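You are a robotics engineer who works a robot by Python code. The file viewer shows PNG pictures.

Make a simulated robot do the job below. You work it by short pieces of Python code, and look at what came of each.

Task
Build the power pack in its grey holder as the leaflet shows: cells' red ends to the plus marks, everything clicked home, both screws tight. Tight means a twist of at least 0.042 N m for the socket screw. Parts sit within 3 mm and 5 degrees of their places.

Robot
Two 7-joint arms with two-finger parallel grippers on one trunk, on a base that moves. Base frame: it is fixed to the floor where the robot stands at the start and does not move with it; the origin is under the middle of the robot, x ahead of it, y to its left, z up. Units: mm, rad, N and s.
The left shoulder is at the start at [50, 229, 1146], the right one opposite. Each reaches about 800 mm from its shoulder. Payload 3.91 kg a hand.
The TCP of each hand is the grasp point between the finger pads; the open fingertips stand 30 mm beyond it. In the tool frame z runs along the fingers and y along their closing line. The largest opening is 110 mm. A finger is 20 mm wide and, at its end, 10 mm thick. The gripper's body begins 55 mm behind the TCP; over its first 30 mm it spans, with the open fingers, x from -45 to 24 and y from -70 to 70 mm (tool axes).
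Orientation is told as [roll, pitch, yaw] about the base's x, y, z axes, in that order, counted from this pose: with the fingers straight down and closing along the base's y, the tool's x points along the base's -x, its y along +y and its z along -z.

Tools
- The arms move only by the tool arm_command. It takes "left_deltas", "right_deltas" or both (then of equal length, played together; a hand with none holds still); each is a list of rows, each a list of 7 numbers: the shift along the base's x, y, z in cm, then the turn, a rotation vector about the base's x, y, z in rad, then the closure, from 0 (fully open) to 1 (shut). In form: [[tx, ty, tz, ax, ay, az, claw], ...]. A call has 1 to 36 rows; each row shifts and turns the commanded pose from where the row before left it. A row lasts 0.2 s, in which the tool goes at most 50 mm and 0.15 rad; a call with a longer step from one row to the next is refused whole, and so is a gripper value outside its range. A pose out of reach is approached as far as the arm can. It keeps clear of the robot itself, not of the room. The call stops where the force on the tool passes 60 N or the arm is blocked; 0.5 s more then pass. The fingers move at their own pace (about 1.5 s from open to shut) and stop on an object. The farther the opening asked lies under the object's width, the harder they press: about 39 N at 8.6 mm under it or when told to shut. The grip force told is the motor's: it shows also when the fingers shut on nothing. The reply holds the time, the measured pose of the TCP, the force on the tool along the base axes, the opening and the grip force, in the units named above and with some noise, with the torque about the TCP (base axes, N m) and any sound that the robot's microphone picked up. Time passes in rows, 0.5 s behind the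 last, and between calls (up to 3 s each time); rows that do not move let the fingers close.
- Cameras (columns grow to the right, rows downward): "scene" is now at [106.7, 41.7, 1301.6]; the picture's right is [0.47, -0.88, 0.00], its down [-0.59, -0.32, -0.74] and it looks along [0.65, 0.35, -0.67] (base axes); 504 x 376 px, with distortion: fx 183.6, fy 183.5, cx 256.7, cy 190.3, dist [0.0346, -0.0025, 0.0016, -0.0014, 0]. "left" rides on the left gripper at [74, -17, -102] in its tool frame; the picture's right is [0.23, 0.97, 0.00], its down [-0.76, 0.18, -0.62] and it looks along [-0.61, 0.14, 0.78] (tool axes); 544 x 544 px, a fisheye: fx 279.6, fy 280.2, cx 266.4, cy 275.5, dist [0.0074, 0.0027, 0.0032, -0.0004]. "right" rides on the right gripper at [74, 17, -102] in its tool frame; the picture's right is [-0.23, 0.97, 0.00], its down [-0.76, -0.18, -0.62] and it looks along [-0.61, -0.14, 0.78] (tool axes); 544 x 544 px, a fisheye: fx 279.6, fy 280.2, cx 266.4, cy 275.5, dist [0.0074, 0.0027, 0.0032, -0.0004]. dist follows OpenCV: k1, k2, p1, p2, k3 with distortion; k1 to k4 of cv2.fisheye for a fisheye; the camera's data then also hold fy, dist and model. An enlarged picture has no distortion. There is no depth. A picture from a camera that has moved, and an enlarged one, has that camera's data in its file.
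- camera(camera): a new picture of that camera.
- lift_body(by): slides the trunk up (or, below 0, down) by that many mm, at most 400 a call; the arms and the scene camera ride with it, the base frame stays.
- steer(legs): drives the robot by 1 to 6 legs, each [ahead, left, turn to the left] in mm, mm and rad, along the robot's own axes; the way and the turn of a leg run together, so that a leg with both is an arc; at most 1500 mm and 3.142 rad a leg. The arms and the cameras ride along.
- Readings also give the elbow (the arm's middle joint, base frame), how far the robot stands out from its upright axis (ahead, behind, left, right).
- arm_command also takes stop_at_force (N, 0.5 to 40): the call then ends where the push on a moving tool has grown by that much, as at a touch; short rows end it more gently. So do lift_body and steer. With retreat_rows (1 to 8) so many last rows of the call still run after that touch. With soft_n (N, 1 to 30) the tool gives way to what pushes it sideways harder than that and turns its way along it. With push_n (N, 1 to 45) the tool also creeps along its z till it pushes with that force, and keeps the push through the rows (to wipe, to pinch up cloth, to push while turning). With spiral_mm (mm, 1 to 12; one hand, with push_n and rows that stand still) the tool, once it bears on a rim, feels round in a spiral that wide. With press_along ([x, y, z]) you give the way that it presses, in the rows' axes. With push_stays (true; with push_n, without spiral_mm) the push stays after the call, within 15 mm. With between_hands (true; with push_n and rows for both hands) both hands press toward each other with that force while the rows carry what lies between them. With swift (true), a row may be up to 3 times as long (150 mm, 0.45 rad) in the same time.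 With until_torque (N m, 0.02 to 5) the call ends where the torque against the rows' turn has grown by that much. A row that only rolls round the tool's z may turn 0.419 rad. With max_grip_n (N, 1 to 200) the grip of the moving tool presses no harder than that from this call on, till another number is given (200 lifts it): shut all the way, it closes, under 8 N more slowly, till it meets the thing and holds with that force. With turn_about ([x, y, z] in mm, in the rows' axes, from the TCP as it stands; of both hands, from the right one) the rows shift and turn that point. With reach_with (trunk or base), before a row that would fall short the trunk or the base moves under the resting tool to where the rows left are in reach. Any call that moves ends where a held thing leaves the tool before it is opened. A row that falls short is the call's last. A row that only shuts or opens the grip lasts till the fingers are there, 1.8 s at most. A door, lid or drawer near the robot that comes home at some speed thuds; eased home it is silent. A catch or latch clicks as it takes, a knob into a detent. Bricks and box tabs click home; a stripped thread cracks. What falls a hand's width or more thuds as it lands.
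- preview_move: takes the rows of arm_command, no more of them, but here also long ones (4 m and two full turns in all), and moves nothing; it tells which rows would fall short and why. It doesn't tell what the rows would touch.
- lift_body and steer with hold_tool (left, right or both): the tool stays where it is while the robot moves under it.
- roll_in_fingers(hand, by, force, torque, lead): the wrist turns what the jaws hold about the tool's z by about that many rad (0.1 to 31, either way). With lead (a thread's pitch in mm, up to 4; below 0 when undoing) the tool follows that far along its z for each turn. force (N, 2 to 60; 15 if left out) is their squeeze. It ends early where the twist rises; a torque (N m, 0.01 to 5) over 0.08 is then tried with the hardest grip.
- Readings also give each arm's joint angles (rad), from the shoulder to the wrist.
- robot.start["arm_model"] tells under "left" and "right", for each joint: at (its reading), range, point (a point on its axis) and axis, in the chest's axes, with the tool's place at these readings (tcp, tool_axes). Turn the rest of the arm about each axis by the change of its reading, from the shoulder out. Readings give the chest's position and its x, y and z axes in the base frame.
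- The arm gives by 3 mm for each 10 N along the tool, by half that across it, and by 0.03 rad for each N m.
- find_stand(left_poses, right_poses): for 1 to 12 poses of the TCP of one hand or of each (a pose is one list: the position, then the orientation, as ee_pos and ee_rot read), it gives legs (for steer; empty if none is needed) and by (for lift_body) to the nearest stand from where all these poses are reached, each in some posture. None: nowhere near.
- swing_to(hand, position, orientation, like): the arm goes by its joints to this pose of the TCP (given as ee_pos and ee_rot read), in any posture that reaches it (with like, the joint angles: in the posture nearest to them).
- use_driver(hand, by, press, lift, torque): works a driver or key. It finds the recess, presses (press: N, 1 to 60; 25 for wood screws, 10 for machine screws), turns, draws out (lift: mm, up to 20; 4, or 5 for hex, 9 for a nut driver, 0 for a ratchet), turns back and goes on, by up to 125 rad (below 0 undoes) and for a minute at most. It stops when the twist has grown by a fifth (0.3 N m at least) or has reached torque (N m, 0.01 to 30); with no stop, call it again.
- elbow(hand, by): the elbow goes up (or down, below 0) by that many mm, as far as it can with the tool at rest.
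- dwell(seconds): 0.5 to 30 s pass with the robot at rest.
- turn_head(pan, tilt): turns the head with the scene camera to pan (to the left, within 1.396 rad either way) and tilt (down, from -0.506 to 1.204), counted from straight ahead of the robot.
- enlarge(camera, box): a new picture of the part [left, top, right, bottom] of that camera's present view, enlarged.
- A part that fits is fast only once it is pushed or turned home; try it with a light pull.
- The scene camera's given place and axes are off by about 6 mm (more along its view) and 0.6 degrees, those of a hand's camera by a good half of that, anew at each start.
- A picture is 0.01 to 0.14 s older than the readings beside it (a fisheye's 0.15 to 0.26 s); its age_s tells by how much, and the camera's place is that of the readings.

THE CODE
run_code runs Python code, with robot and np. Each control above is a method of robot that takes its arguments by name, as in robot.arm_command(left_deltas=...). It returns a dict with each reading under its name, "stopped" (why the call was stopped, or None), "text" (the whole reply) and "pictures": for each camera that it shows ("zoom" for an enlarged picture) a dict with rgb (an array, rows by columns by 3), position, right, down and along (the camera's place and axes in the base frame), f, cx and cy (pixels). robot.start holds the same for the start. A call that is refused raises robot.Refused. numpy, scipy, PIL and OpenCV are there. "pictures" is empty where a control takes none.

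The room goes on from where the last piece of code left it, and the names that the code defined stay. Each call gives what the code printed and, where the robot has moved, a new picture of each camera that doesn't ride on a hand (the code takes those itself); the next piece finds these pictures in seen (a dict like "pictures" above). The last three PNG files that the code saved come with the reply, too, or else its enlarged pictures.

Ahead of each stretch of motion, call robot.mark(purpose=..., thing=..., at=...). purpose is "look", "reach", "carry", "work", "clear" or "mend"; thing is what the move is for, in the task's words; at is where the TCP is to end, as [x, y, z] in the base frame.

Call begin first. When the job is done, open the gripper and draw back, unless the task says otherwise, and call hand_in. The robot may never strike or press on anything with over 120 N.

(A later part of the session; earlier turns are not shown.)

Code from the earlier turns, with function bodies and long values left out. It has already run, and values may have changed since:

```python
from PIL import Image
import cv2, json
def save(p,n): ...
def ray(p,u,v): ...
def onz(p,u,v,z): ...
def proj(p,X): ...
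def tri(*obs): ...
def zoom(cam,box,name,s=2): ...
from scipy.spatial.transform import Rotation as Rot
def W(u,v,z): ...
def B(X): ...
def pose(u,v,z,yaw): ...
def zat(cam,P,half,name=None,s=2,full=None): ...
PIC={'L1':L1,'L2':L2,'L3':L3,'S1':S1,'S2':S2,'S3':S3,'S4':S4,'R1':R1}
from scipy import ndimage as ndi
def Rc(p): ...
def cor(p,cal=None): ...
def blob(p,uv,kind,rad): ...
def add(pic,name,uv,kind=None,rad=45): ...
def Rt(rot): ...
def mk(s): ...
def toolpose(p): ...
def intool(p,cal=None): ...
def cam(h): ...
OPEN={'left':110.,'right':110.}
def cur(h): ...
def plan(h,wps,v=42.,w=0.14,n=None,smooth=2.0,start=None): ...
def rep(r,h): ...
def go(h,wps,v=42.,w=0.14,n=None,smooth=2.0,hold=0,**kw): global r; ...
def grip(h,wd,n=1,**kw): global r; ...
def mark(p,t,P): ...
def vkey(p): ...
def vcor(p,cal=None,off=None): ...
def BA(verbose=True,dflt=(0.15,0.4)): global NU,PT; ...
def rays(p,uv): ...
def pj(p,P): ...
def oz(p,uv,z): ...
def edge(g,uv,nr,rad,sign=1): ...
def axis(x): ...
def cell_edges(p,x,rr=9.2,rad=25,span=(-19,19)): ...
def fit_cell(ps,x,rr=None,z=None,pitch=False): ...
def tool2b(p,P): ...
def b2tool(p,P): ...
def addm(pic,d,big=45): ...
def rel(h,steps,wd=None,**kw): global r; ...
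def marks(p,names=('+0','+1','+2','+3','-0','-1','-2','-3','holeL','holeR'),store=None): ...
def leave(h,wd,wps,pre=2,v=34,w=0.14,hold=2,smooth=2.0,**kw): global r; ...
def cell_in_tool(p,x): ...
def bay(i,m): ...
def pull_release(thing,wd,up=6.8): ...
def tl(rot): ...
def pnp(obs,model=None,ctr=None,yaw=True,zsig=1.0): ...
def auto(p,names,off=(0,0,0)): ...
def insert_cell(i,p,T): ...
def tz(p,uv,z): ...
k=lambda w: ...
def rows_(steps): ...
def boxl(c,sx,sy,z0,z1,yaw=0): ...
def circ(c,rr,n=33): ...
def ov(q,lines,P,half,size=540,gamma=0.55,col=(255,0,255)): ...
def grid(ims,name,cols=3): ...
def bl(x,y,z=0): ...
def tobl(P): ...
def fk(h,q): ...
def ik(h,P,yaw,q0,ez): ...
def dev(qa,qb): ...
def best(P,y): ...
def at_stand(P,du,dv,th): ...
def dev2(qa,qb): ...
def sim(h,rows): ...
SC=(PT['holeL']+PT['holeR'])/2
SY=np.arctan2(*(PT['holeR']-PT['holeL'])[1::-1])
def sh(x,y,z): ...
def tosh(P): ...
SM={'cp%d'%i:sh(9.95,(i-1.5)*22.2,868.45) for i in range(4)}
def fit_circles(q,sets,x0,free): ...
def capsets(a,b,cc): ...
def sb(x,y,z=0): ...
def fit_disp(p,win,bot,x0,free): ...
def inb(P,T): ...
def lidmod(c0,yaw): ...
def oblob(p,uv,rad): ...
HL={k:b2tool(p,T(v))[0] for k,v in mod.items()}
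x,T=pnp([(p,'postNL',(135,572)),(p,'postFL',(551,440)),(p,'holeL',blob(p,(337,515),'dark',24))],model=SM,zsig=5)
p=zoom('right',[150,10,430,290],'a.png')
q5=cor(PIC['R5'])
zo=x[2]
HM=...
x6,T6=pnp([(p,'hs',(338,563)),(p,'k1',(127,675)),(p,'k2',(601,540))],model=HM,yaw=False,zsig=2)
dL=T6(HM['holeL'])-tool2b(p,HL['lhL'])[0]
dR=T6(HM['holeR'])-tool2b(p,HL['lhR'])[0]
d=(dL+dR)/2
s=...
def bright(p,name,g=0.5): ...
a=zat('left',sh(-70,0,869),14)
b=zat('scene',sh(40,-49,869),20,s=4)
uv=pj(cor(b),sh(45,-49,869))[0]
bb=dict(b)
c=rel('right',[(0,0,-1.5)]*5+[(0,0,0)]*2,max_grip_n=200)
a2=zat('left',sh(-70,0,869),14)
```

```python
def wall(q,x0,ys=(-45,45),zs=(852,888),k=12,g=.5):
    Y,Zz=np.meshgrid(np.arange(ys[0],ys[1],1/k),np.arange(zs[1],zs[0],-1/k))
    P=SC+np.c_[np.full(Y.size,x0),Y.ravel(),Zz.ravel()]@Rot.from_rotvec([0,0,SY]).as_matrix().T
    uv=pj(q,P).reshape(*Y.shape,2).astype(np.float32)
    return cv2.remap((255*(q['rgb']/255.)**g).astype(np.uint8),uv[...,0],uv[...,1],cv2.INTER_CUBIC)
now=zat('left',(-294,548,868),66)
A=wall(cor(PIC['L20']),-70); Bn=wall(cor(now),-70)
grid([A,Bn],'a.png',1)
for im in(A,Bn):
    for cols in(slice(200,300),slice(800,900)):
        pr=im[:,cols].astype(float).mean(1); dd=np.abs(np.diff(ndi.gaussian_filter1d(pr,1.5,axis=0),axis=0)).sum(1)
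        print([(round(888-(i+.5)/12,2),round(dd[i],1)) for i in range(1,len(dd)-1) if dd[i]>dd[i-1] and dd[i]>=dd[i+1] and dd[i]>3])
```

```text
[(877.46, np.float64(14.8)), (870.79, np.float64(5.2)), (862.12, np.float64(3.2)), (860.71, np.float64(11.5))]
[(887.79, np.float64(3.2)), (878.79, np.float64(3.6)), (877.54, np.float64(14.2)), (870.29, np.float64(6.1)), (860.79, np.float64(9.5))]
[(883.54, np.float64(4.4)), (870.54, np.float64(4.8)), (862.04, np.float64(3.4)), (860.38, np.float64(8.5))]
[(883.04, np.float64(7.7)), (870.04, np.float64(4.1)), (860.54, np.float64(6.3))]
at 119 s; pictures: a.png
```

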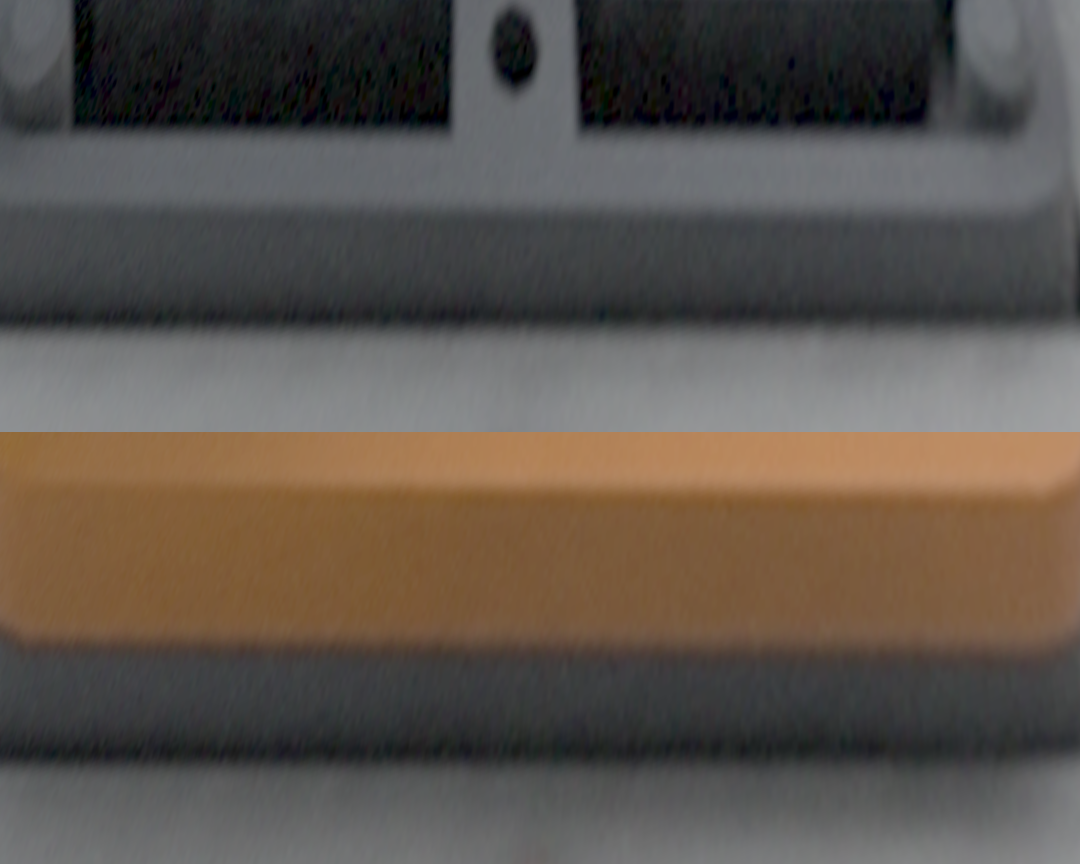

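```python
mark('work','lid',c)
c=rel('right',[(0,0,5),(0,0,5),(0,0,4),(0,0,1.8),(0,0,0),(0,0,0),(0,0,0)])
now=zat('left',(-294,548,868),66)
grid([Bn,wall(cor(now),-70)],'a.png',1)
s=zat('scene',(-293,545,875),70,'c.png')
```

```text
right t 120.2 pose [-294.55  550.18  905.87] yaw -1.5273 tilt [-2.3  0.8] F [-1.3  0.7 -0.2] T [ 0.02  0.01 -0.01] w 97.0 g 38.0 q [ 1.78 -0.21 -1.96  1.4  -1.28  1.19 -0.1 ] stop None ['left_mean force: [0.21, 0.01, -0.09]', 'right_mean force: [0.06, 0.09, -0.49]', "right joints allow a turn about the tool's z of: [3.316, -2.793]", 'stops so far: 1, the hardest at 70 N']
at 120 s; pictures: scene, a.png, c.png
```

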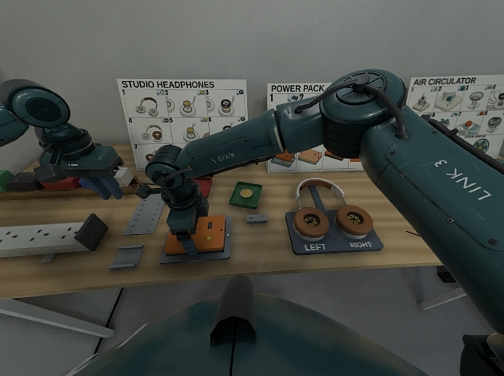

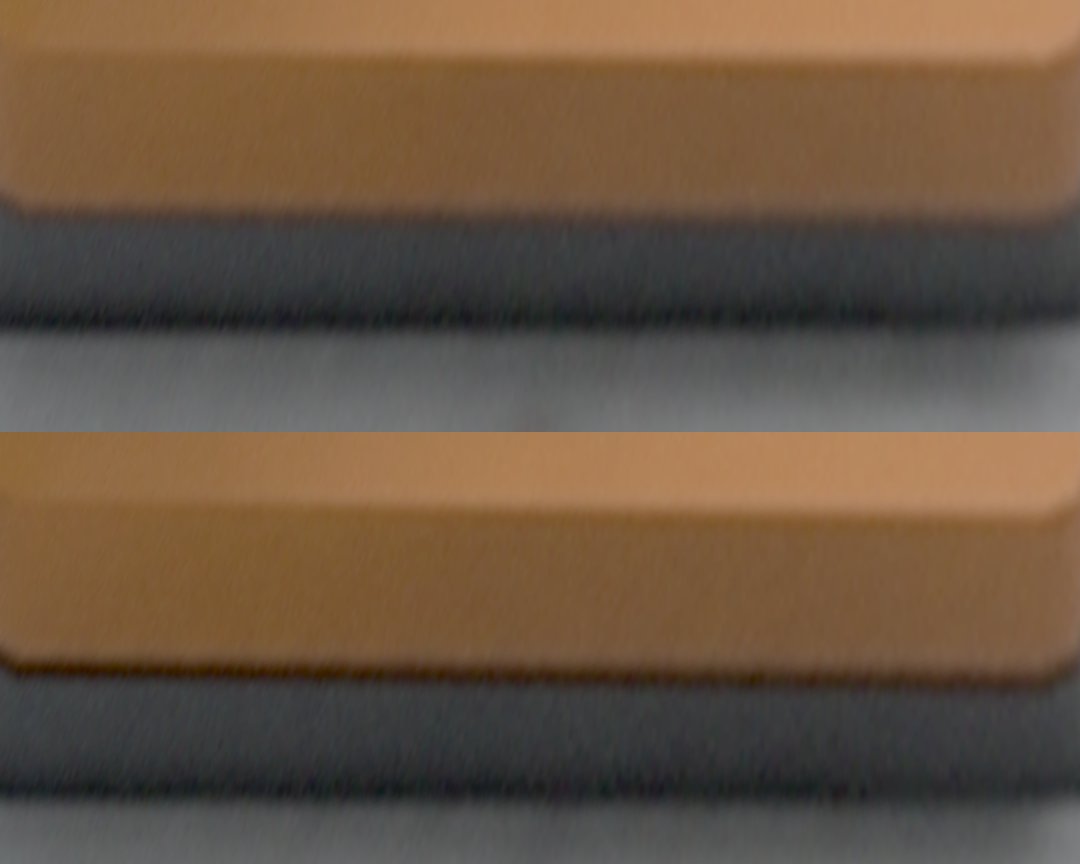

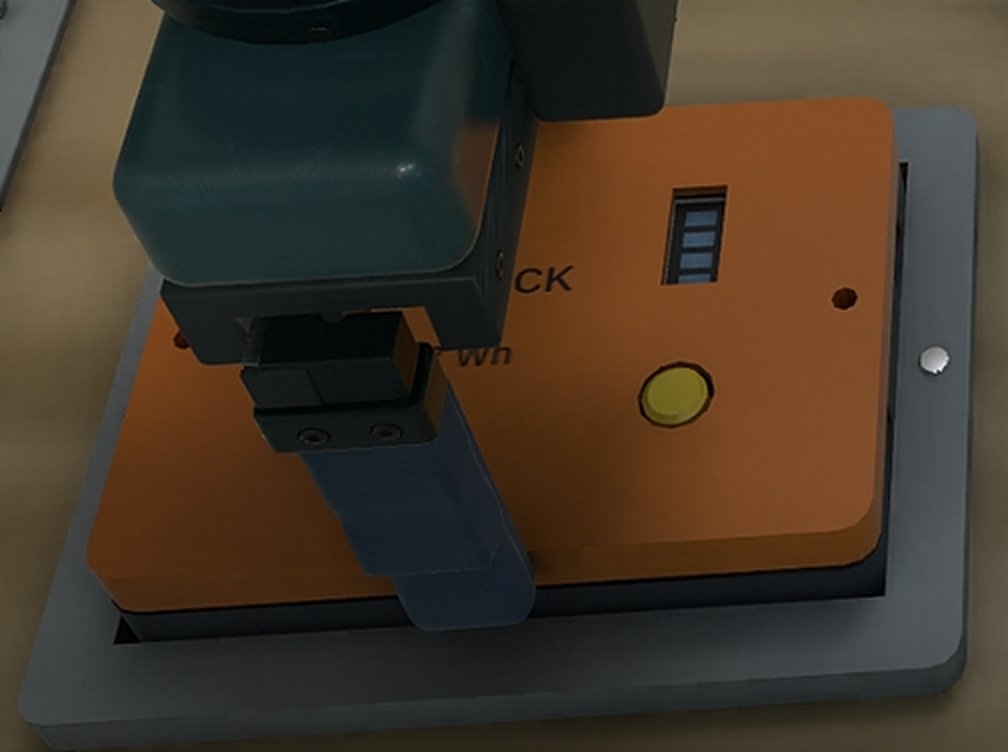

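```python
mark('work','lid',c[:3]-[0,0,1.3])
c=rel('right',[(0,0,3),(0,0,2.5),(0,0,0),(0,0,-2),(0,0,-2),(0,0,-2),(0,0,-2),(0,0,-2.5),(0,0,-2.5),(0,0,-2.5),(0,0,0),(0,0,0)])
now=zat('left',(-294,548,868),66)
grid([Bn,wall(cor(now),-70)],'a.png',1)
s=zat('scene',(-293,545,875),70,'c.png')
z1=zat('right',sh(-62.6,0,882),8); bright(z1,'b.png',.45)
```

```text
right t 122.7 pose [-294.8   549.49  904.36] yaw -1.5286 tilt [-3.1 -0.2] F [ 4.  -2.9 18.1] T [-0.01  0.02  0.01] w 97.0 g 38.0 q [ 1.77 -0.21 -1.96  1.39 -1.28  1.2  -0.1 ] stop None ['left_mean force: [0.15, 0.07, 0.15]', 'right_mean force: [-0.18, -2.24, 17.27]', "right joints allow a turn about the tool's z of: [3.142, -2.793]", 'stops so far: 1, the hardest at 70 N']
at 123 s; pictures: scene, a.png, c.png, b.png
```

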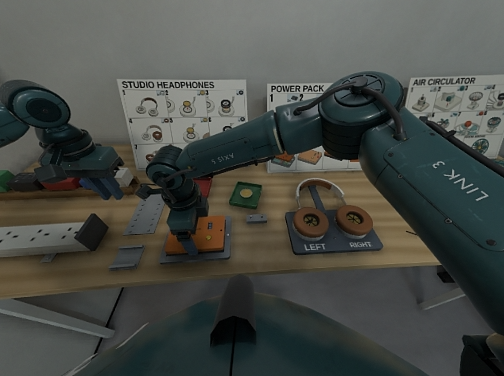

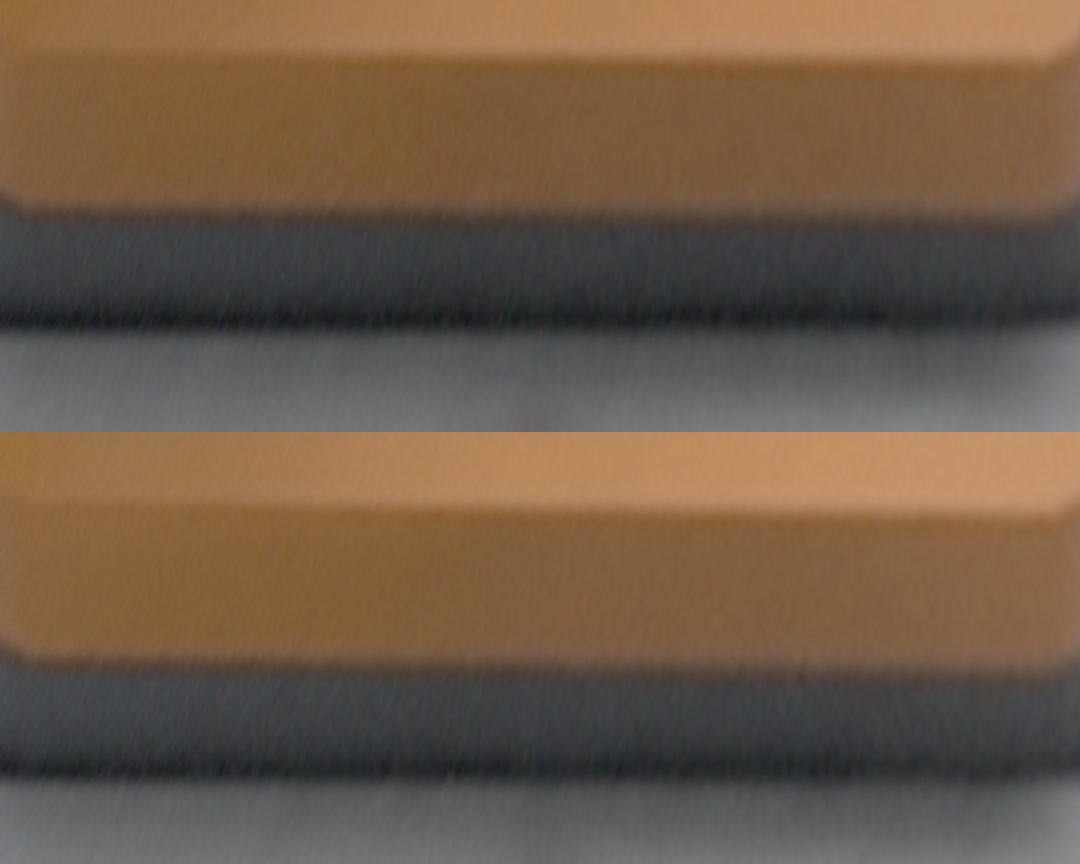

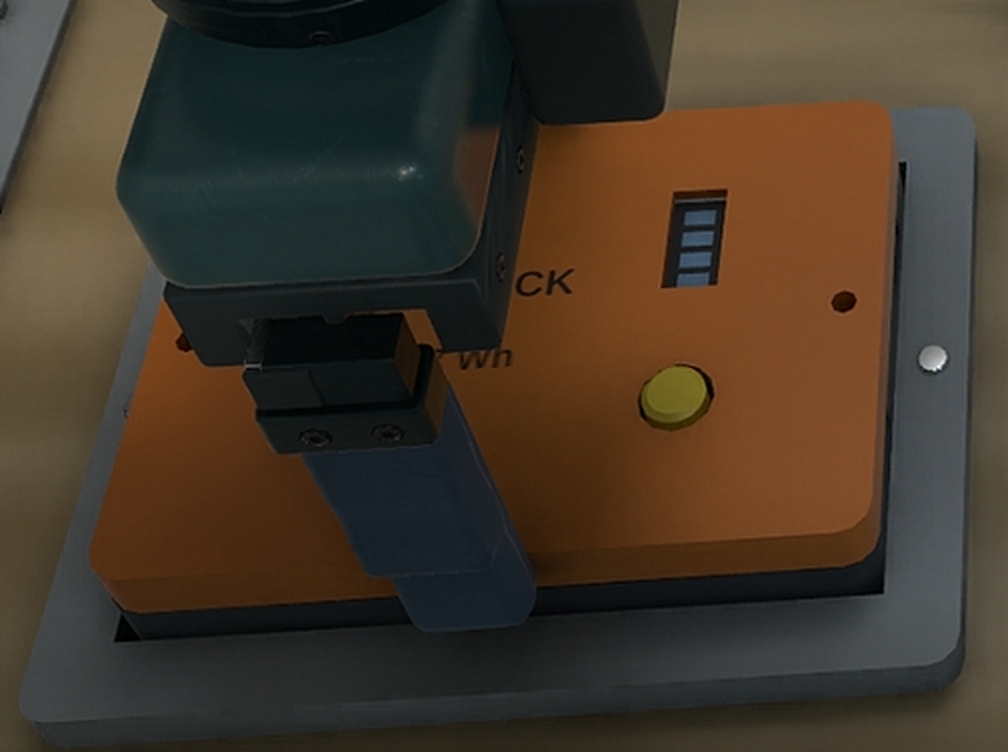

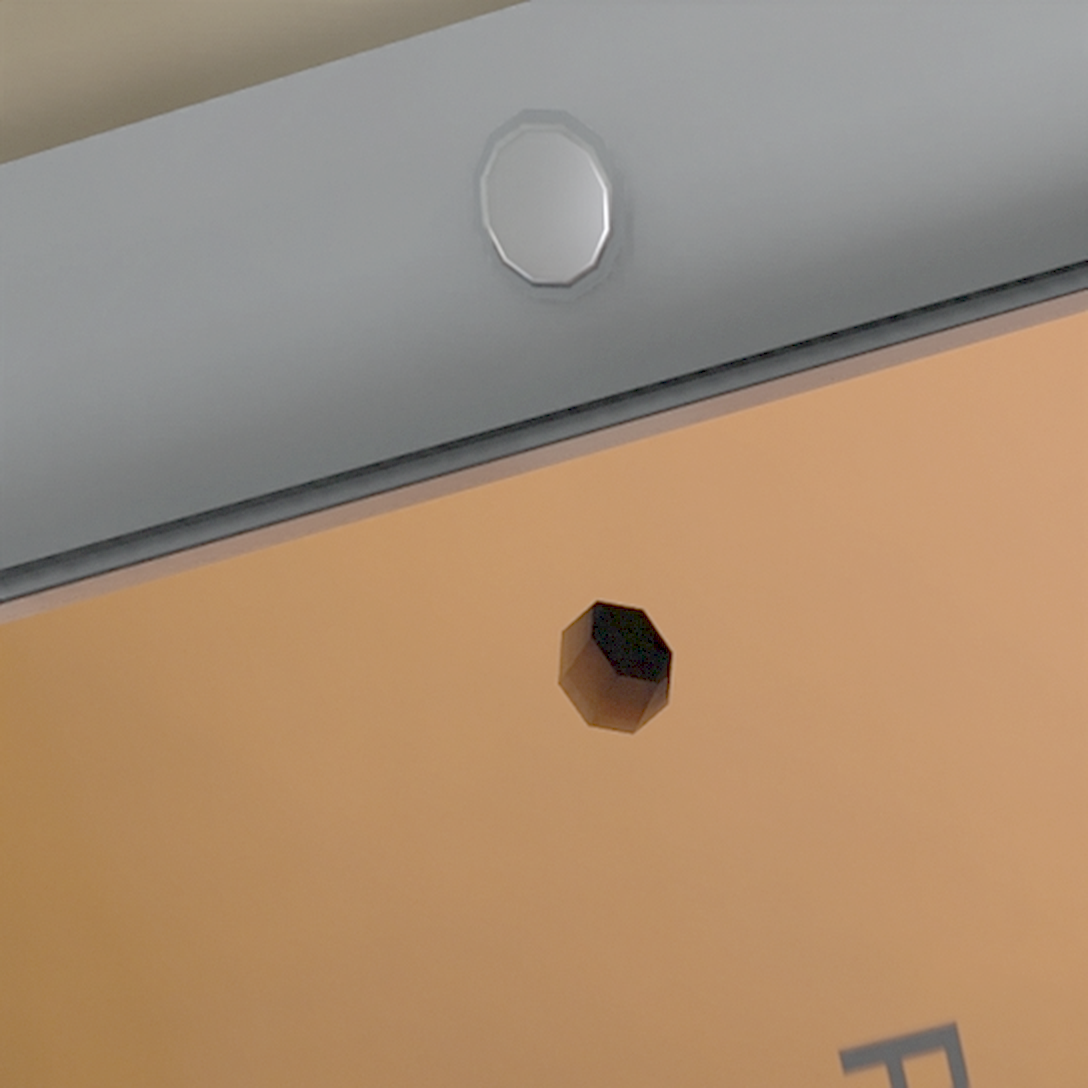

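```python
mark('clear','lid',c)
r=robot.arm_command(right_deltas=rows_([(0,0,4),(0,0,3.3)] and [(0,0,4,86),(0,0,3.3,86),(0,0,0,110)])); OPEN['right']=110; c=rep(r,'right')
sp=PT['scrR']; t=[sp[0],sp[1],922,0.03,22]
mark('reach','screw',[sp[0],sp[1],900.5])
c=go('right',[[c[0],c[1],935,c[3],110],[c[0]+25,c[1]+8,945,c[3]+.25,70],[sp[0]-8,sp[1]-3,940,0.0,22],t],v=34,w=0.145,smooth=1.5,hold=2)
p=zat('right',[sp[0]-10,sp[1],868],24,'a.png'); PIC['R7']=p
PIC['L21']=zat('left',[-135,604,868],24,'b.png')
PIC['S7']=zat('scene',(-225,560,875),90,'c.png')
```

```text
right t 123.6 pose [-294.36  550.9   904.07] yaw -1.5276 tilt [-2.7  0.9] F [-0.2  0.8 -0.4] T [-0.04 -0.03  0.  ] w 110.0 g 0.2 q [ 1.77 -0.21 -1.96  1.39 -1.28  1.19 -0.1 ] stop None ["right joints allow a turn about the tool's z of: [3.316, -2.793]", 'stops so far: 1, the hardest at 70 N']
right t 127.1 pose [-118.47  601.87  920.95] yaw 0.0280 tilt [2.8 3.9] F [ 0.2  0.  -0.4] T [-0.03 -0.03  0.02] w 22.4 g 0.0 q [ 1.75  0.35 -1.91  1.73 -1.44  1.28 -1.83] stop None ['left_mean force: [-0.06, -0.18, 0.08]', 'right_mean force: [-0.07, 0.01, 0.04]', "right joints allow a turn about the tool's z of: [5.061, -1.047]", 'stops so far: 1, the hardest at 70 N']
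at 127 s; pictures: scene, a.png, b.png, c.png
```

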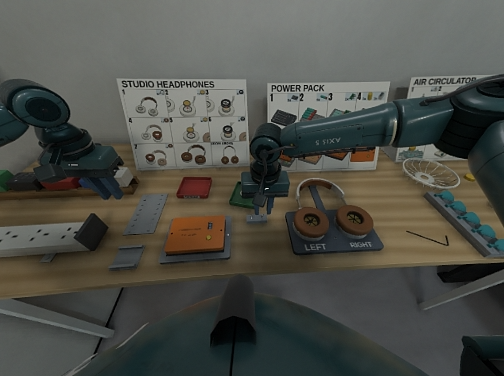

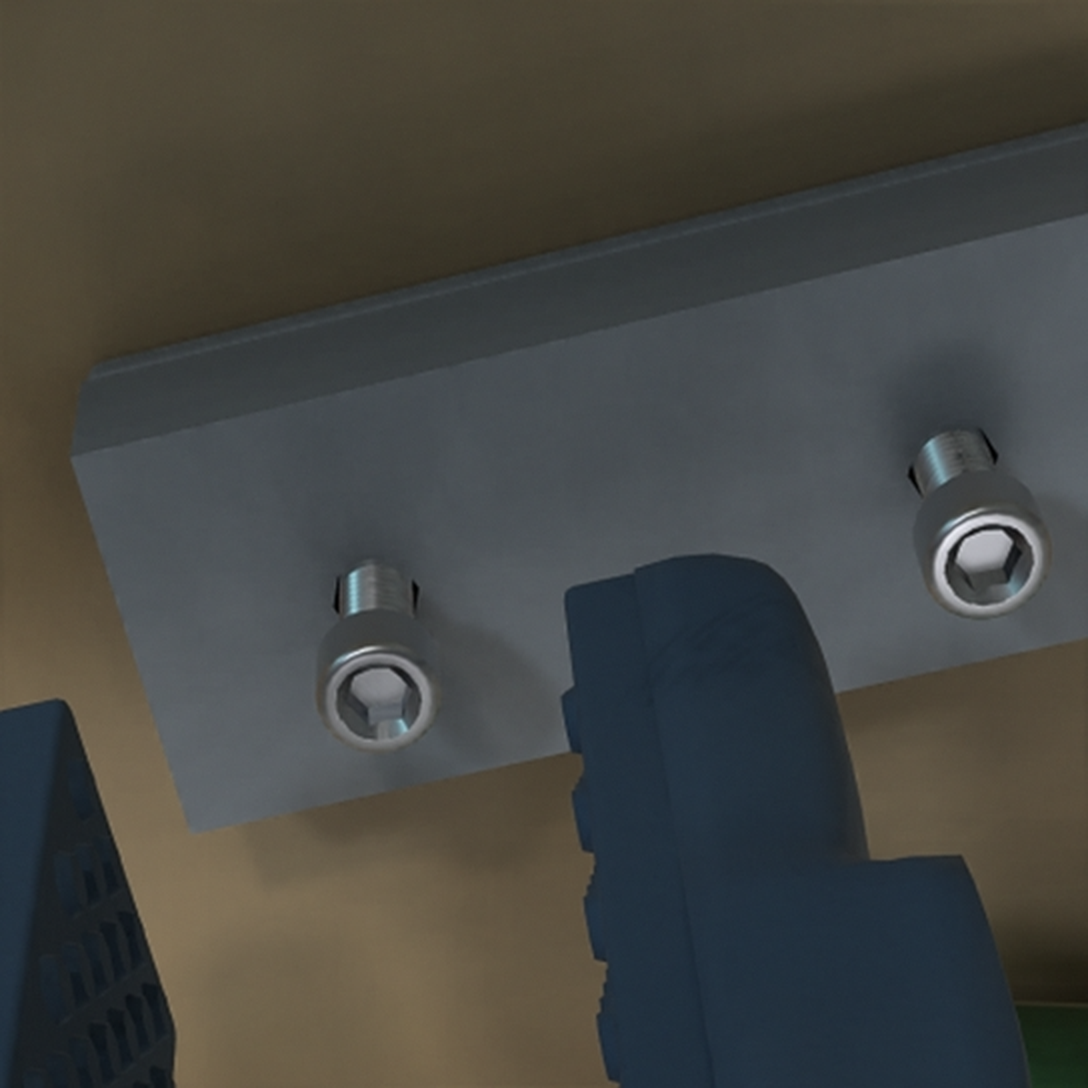

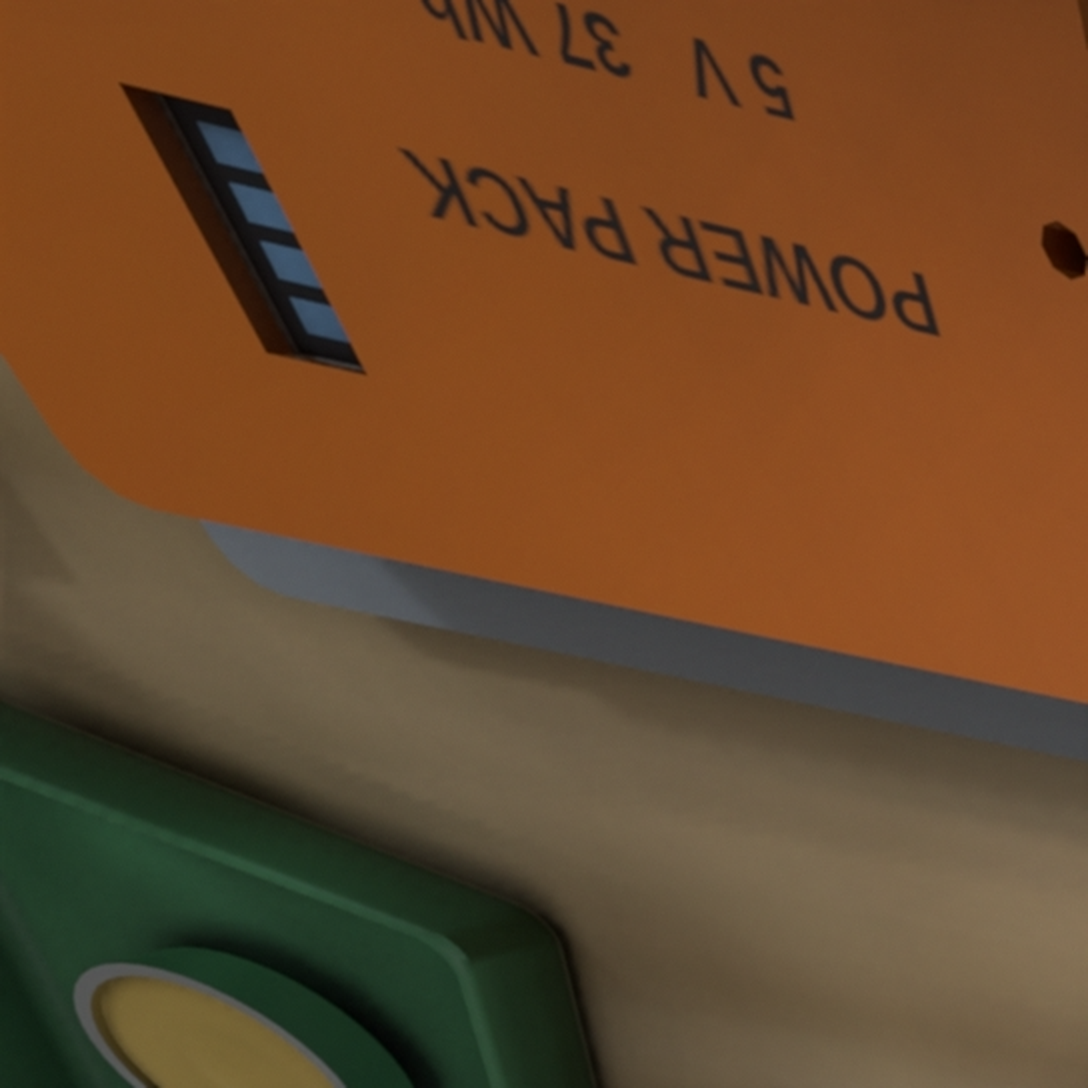

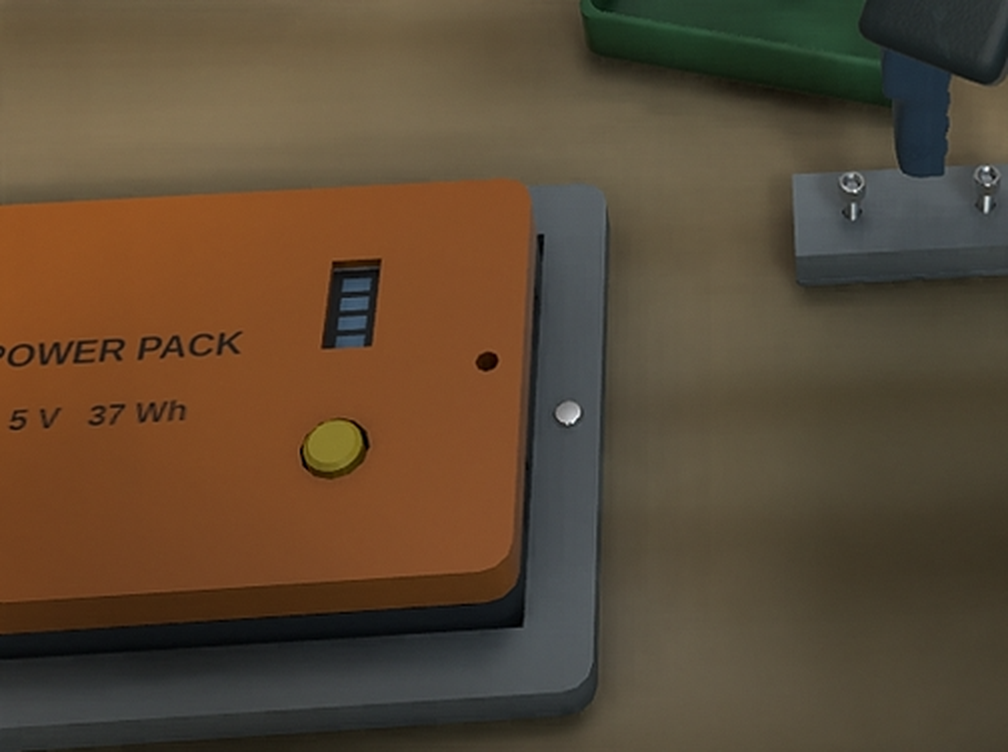

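```python
q=cor(p)
for z in(872.5,873.7,875):
    a=oz(q,[(378,703),(988,565)],z); e=oz(q,[(317,690),(440,695)],z-1); print(z,a.round(2).tolist(),np.linalg.norm(a[0]-a[1]),np.linalg.norm(e[0]-e[1]))
for z in(861,863,865):
    a=oz(q,[(377,597),(953,463),(72,458),(194,834),(342,598),(412,598)],z); print(z,a[:4].round(2).tolist(),np.linalg.norm(a[0]-a[1]),np.linalg.norm(a[2]-a[3]),np.linalg.norm(a[4]-a[5]))
for n,obs in(('stNR',[('L2',(279,943)),('R1board',(390,1023)),('S2board',(671,236)),('R2board',(323,973))]),('stFR',[('L2',(333,1050)),('S2board',(662,149)),('R2board',(304,1066))]),('stNL',[('L2',(651,882)),('R1board',(722,935)),('S2board',(396,250)),('R2board',(565,917))])):
    X,e=tri(*[(vcor(PIC[k]),*uv) for k,uv in obs]); PT[n]=B(X); print(n,PT[n],e)
x,T=pnp([(p,'scrR',(378,703)),(p,'scrL',(988,565)),(p,'stNR',(72,458)),(p,'stFR',(194,834))],zsig=2)
print(T(PT['scrR']))
```

```text
872.5 [[-118.98, 605.51, 872.5], [-151.6, 604.21, 872.5]] 32.64525911517173 6.618502170857591
873.7 [[-119.1, 604.88, 873.7], [-151.46, 603.58, 873.7]] 32.387849271698244 6.566655558818651
875 [[-119.23, 604.19, 875.0], [-151.31, 602.91, 875.0]] 32.10898860793533 6.510488395776511
861 [[-119.13, 605.04, 861.0], [-151.57, 603.71, 861.0], [-104.49, 593.5, 861.0], [-105.46, 617.81, 861.0]] 32.460007802173216 24.33051195599179 3.9379273618519233
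863 [[-119.31, 604.07, 863.0], [-151.35, 602.75, 863.0], [-104.85, 592.67, 863.0], [-105.81, 616.68, 863.0]] 32.063395964331704 24.03323017093191 3.88981188949007
865 [[-119.49, 603.09, 865.0], [-151.13, 601.79, 865.0], [-105.21, 591.83, 865.0], [-106.16, 615.55, 865.0]] 31.66678412649016 23.73594838587191 3.841696417128216
stNR [-104.635  593.615  860.503] [1.13, 0.53, 0.79, 2.3]
stFR [-105.867  617.404  861.655] [0.35, 0.39, 0.08]
stNL [-165.28   591.386  861.704] [0.12, 0.24, 0.08, 0.19]
pnp [ 0.27 -0.05  0.13  1.91] +- [0.04 0.15 0.28 1.6 ] {'scrR': [5.2, 0.1], 'scrL': [-0.6, 0.2], 'stNR': [-1.7, -0.6], 'stFR': [0.4, 0.2]}
[-119.392  604.818  873.931]
at 127 s; pictures: none, as the robot has not moved
```

```python
SMOD={'scrR':oz(q,[(378,703)],875.4)[0],'scrL':oz(q,[(988,565)],875.4)[0],'stNR':oz(q,[(72,458)],863.2)[0],'stFR':oz(q,[(194,834)],863.2)[0]}
a=SMOD['scrR']; t=[a[0],a[1],a[2]-3.3+30,0.03,16]
mark('reach','screw',t)
c=go('right',[t],v=9,smooth=1.5,hold=2)
p=zat('right',[sp[0]-10,sp[1],870],26,'a.png'); PIC['R8']=p
s=zat('scene',(-125,604,872),25,'c.png')
```

```text
right t 128.3 pose [-119.95  605.56  902.94] yaw 0.0261 tilt [2.5 3.3] F [ 1.  -0.5  0.3] T [ 0.03 -0.   -0.03] w 16.9 g 0.2 q [ 1.73  0.34 -1.94  1.71 -1.46  1.24 -1.83] stop None ['left_mean force: [0.26, 0.31, 0.09]', 'right_mean force: [0.49, -0.34, -0.15]', "right joints allow a turn about the tool's z of: [5.061, -1.047]", 'stops so far: 1, the hardest at 70 N']
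at 128 s; pictures: scene, a.png, c.png
```

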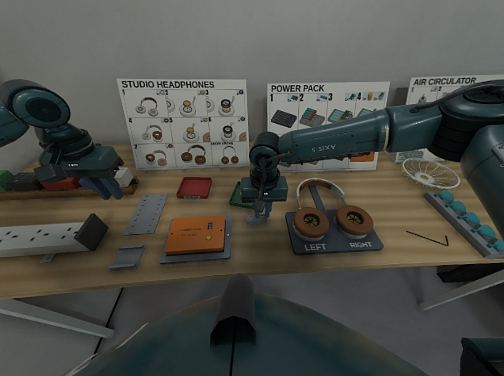

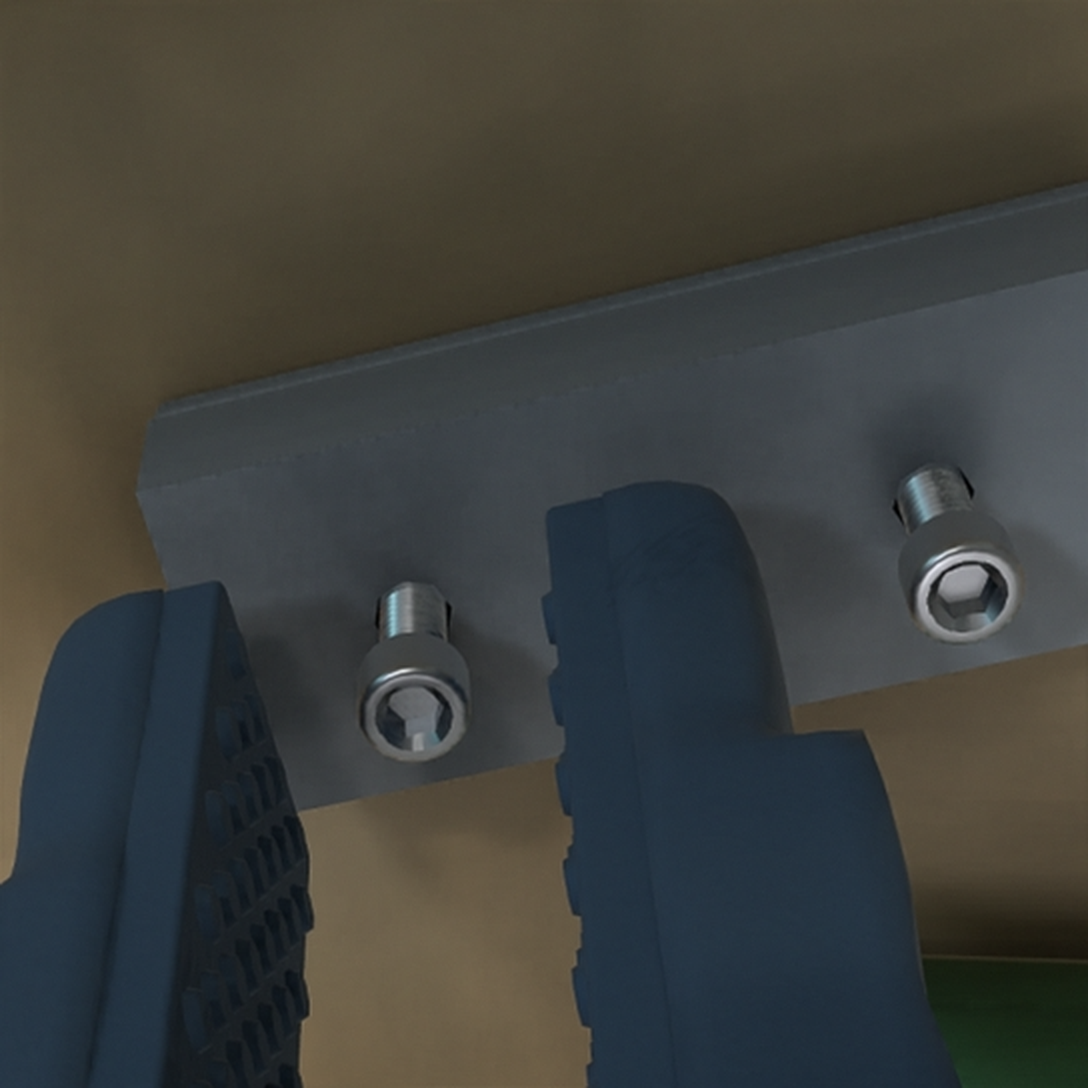

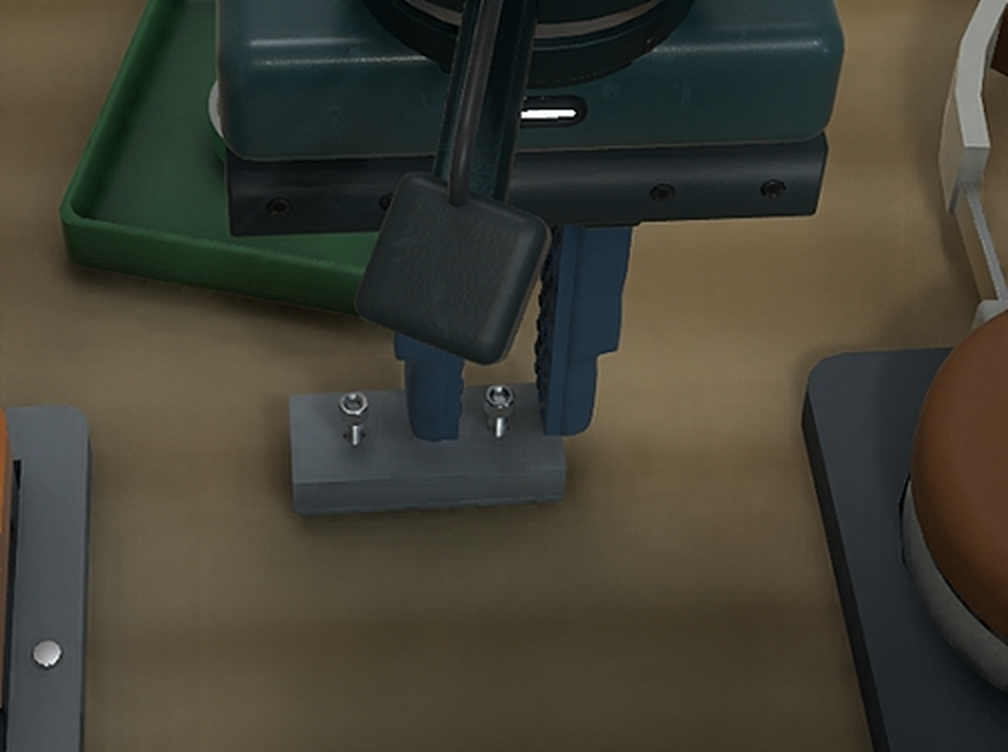

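```python
x,T=pnp([(p,'scrR',(414.5,718)),(p,'scrL',(967,597.5)),(p,'stNR',(135,491))],model=SMOD,zsig=3,yaw=False)
h=b2tool(p,T(SMOD['scrR']))[0]; print(h)
d=T(SMOD['scrR'])-tool2b(p,[0,0,26.7])[0]; print(d)
if np.abs(d).max()<2.5:
    r=robot.arm_command(right_deltas=rows_([(*d,16),(0,0,0,0),(0,0,0,0)]),max_grip_n=20); OPEN['right']=0; c=rep(r,'right')
    p=zat('right',[sp[0]-10,sp[1],870],26,'a.png'); PIC['R9']=p
```

```text
pnp [-0.31  1.49  0.58 -0.01] +- [0.05 0.16 0.27 0.1 ] {'scrR': [-2.2, 0.0], 'scrL': [0.4, -1.9], 'stNR': [0.6, 1.9]}
[ 0.171 -0.457 26.959]
[ 0.46  -0.158 -0.261]
right t 129.6 pose [-120.08  604.68  903.5 ] yaw 0.0261 tilt [ 3.2 -3.6] F [-0.2  0.4  1. ] T [-0.01  0.   -0.01] w 5.6 g 19.9 q [ 1.73  0.33 -1.94  1.71 -1.46  1.24 -1.83] stop None ['left_mean force: [0.05, 0.29, -0.07]', 'right_mean force: [0.35, -0.22, 0.52]', "right joints allow a turn about the tool's z of: [5.061, -1.047]", 'stops so far: 1, the hardest at 70 N']
at 130 s; pictures: scene, a.png
```

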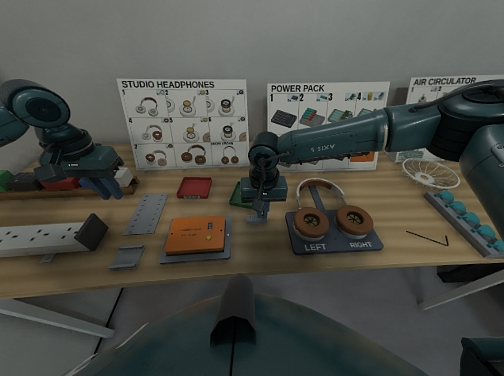

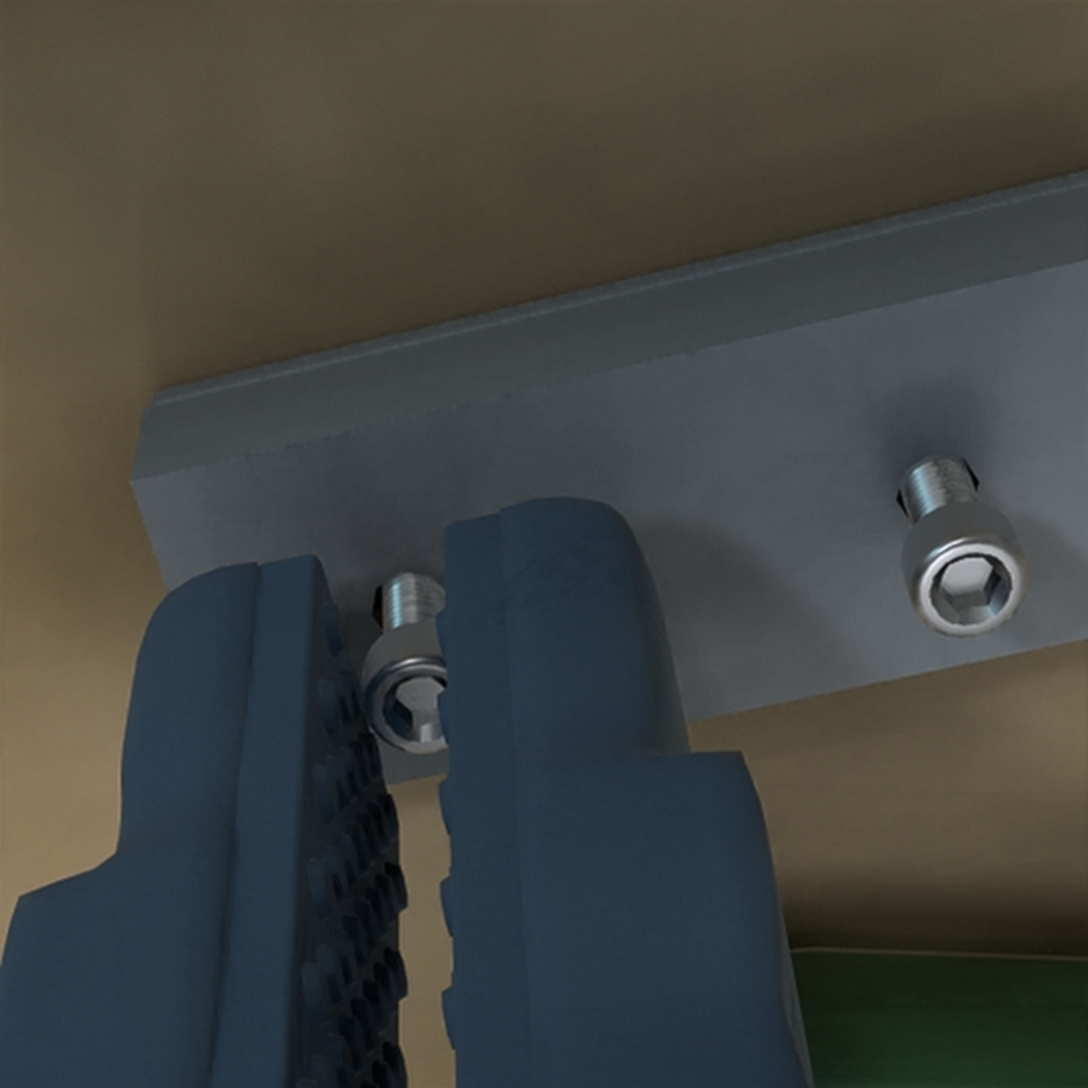

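```python
t=sh(62.6+.7,0,942); t=[*t,0.03,0]
mark('carry','screw',[t[0],t[1],920])
c=go('right',[[c[0],c[1],c[2]+38,c[3],0,c[5],c[6]],[c[0]-30,c[1]-15,952,0.03,0],[t[0]+8,t[1]+4,952,0.03,0],t],v=22,smooth=1.5,hold=2)
p=zat('right',sh(62.6,0,897),16,'a.png'); PIC['R10']=p
pw=zoom('right',[200,120,460,380],None); pw['cam']='right'
pl_=zat('left',sh(55,0,895),25,'b.png')
s=zat('scene',sh(62.6,0,890),25,'c.png')
```

```text
right t 132.1 pose [-229.33  551.99  941.39] yaw 0.0332 tilt [-1.8  5.4] F [-0.4  0.2  0.4] T [0.01 0.02 0.  ] w 5.6 g 20.3 q [ 1.79  0.04 -1.84  1.64 -1.36  1.29 -1.62] stop None ['left_mean force: [-0.11, -0.31, 0.5]', 'right_mean force: [-0.04, 0.17, -0.28]', "right joints allow a turn about the tool's z of: [5.061, -1.396]", 'stops so far: 1, the hardest at 70 N']
at 132 s; pictures: scene, a.png, b.png, c.png
```

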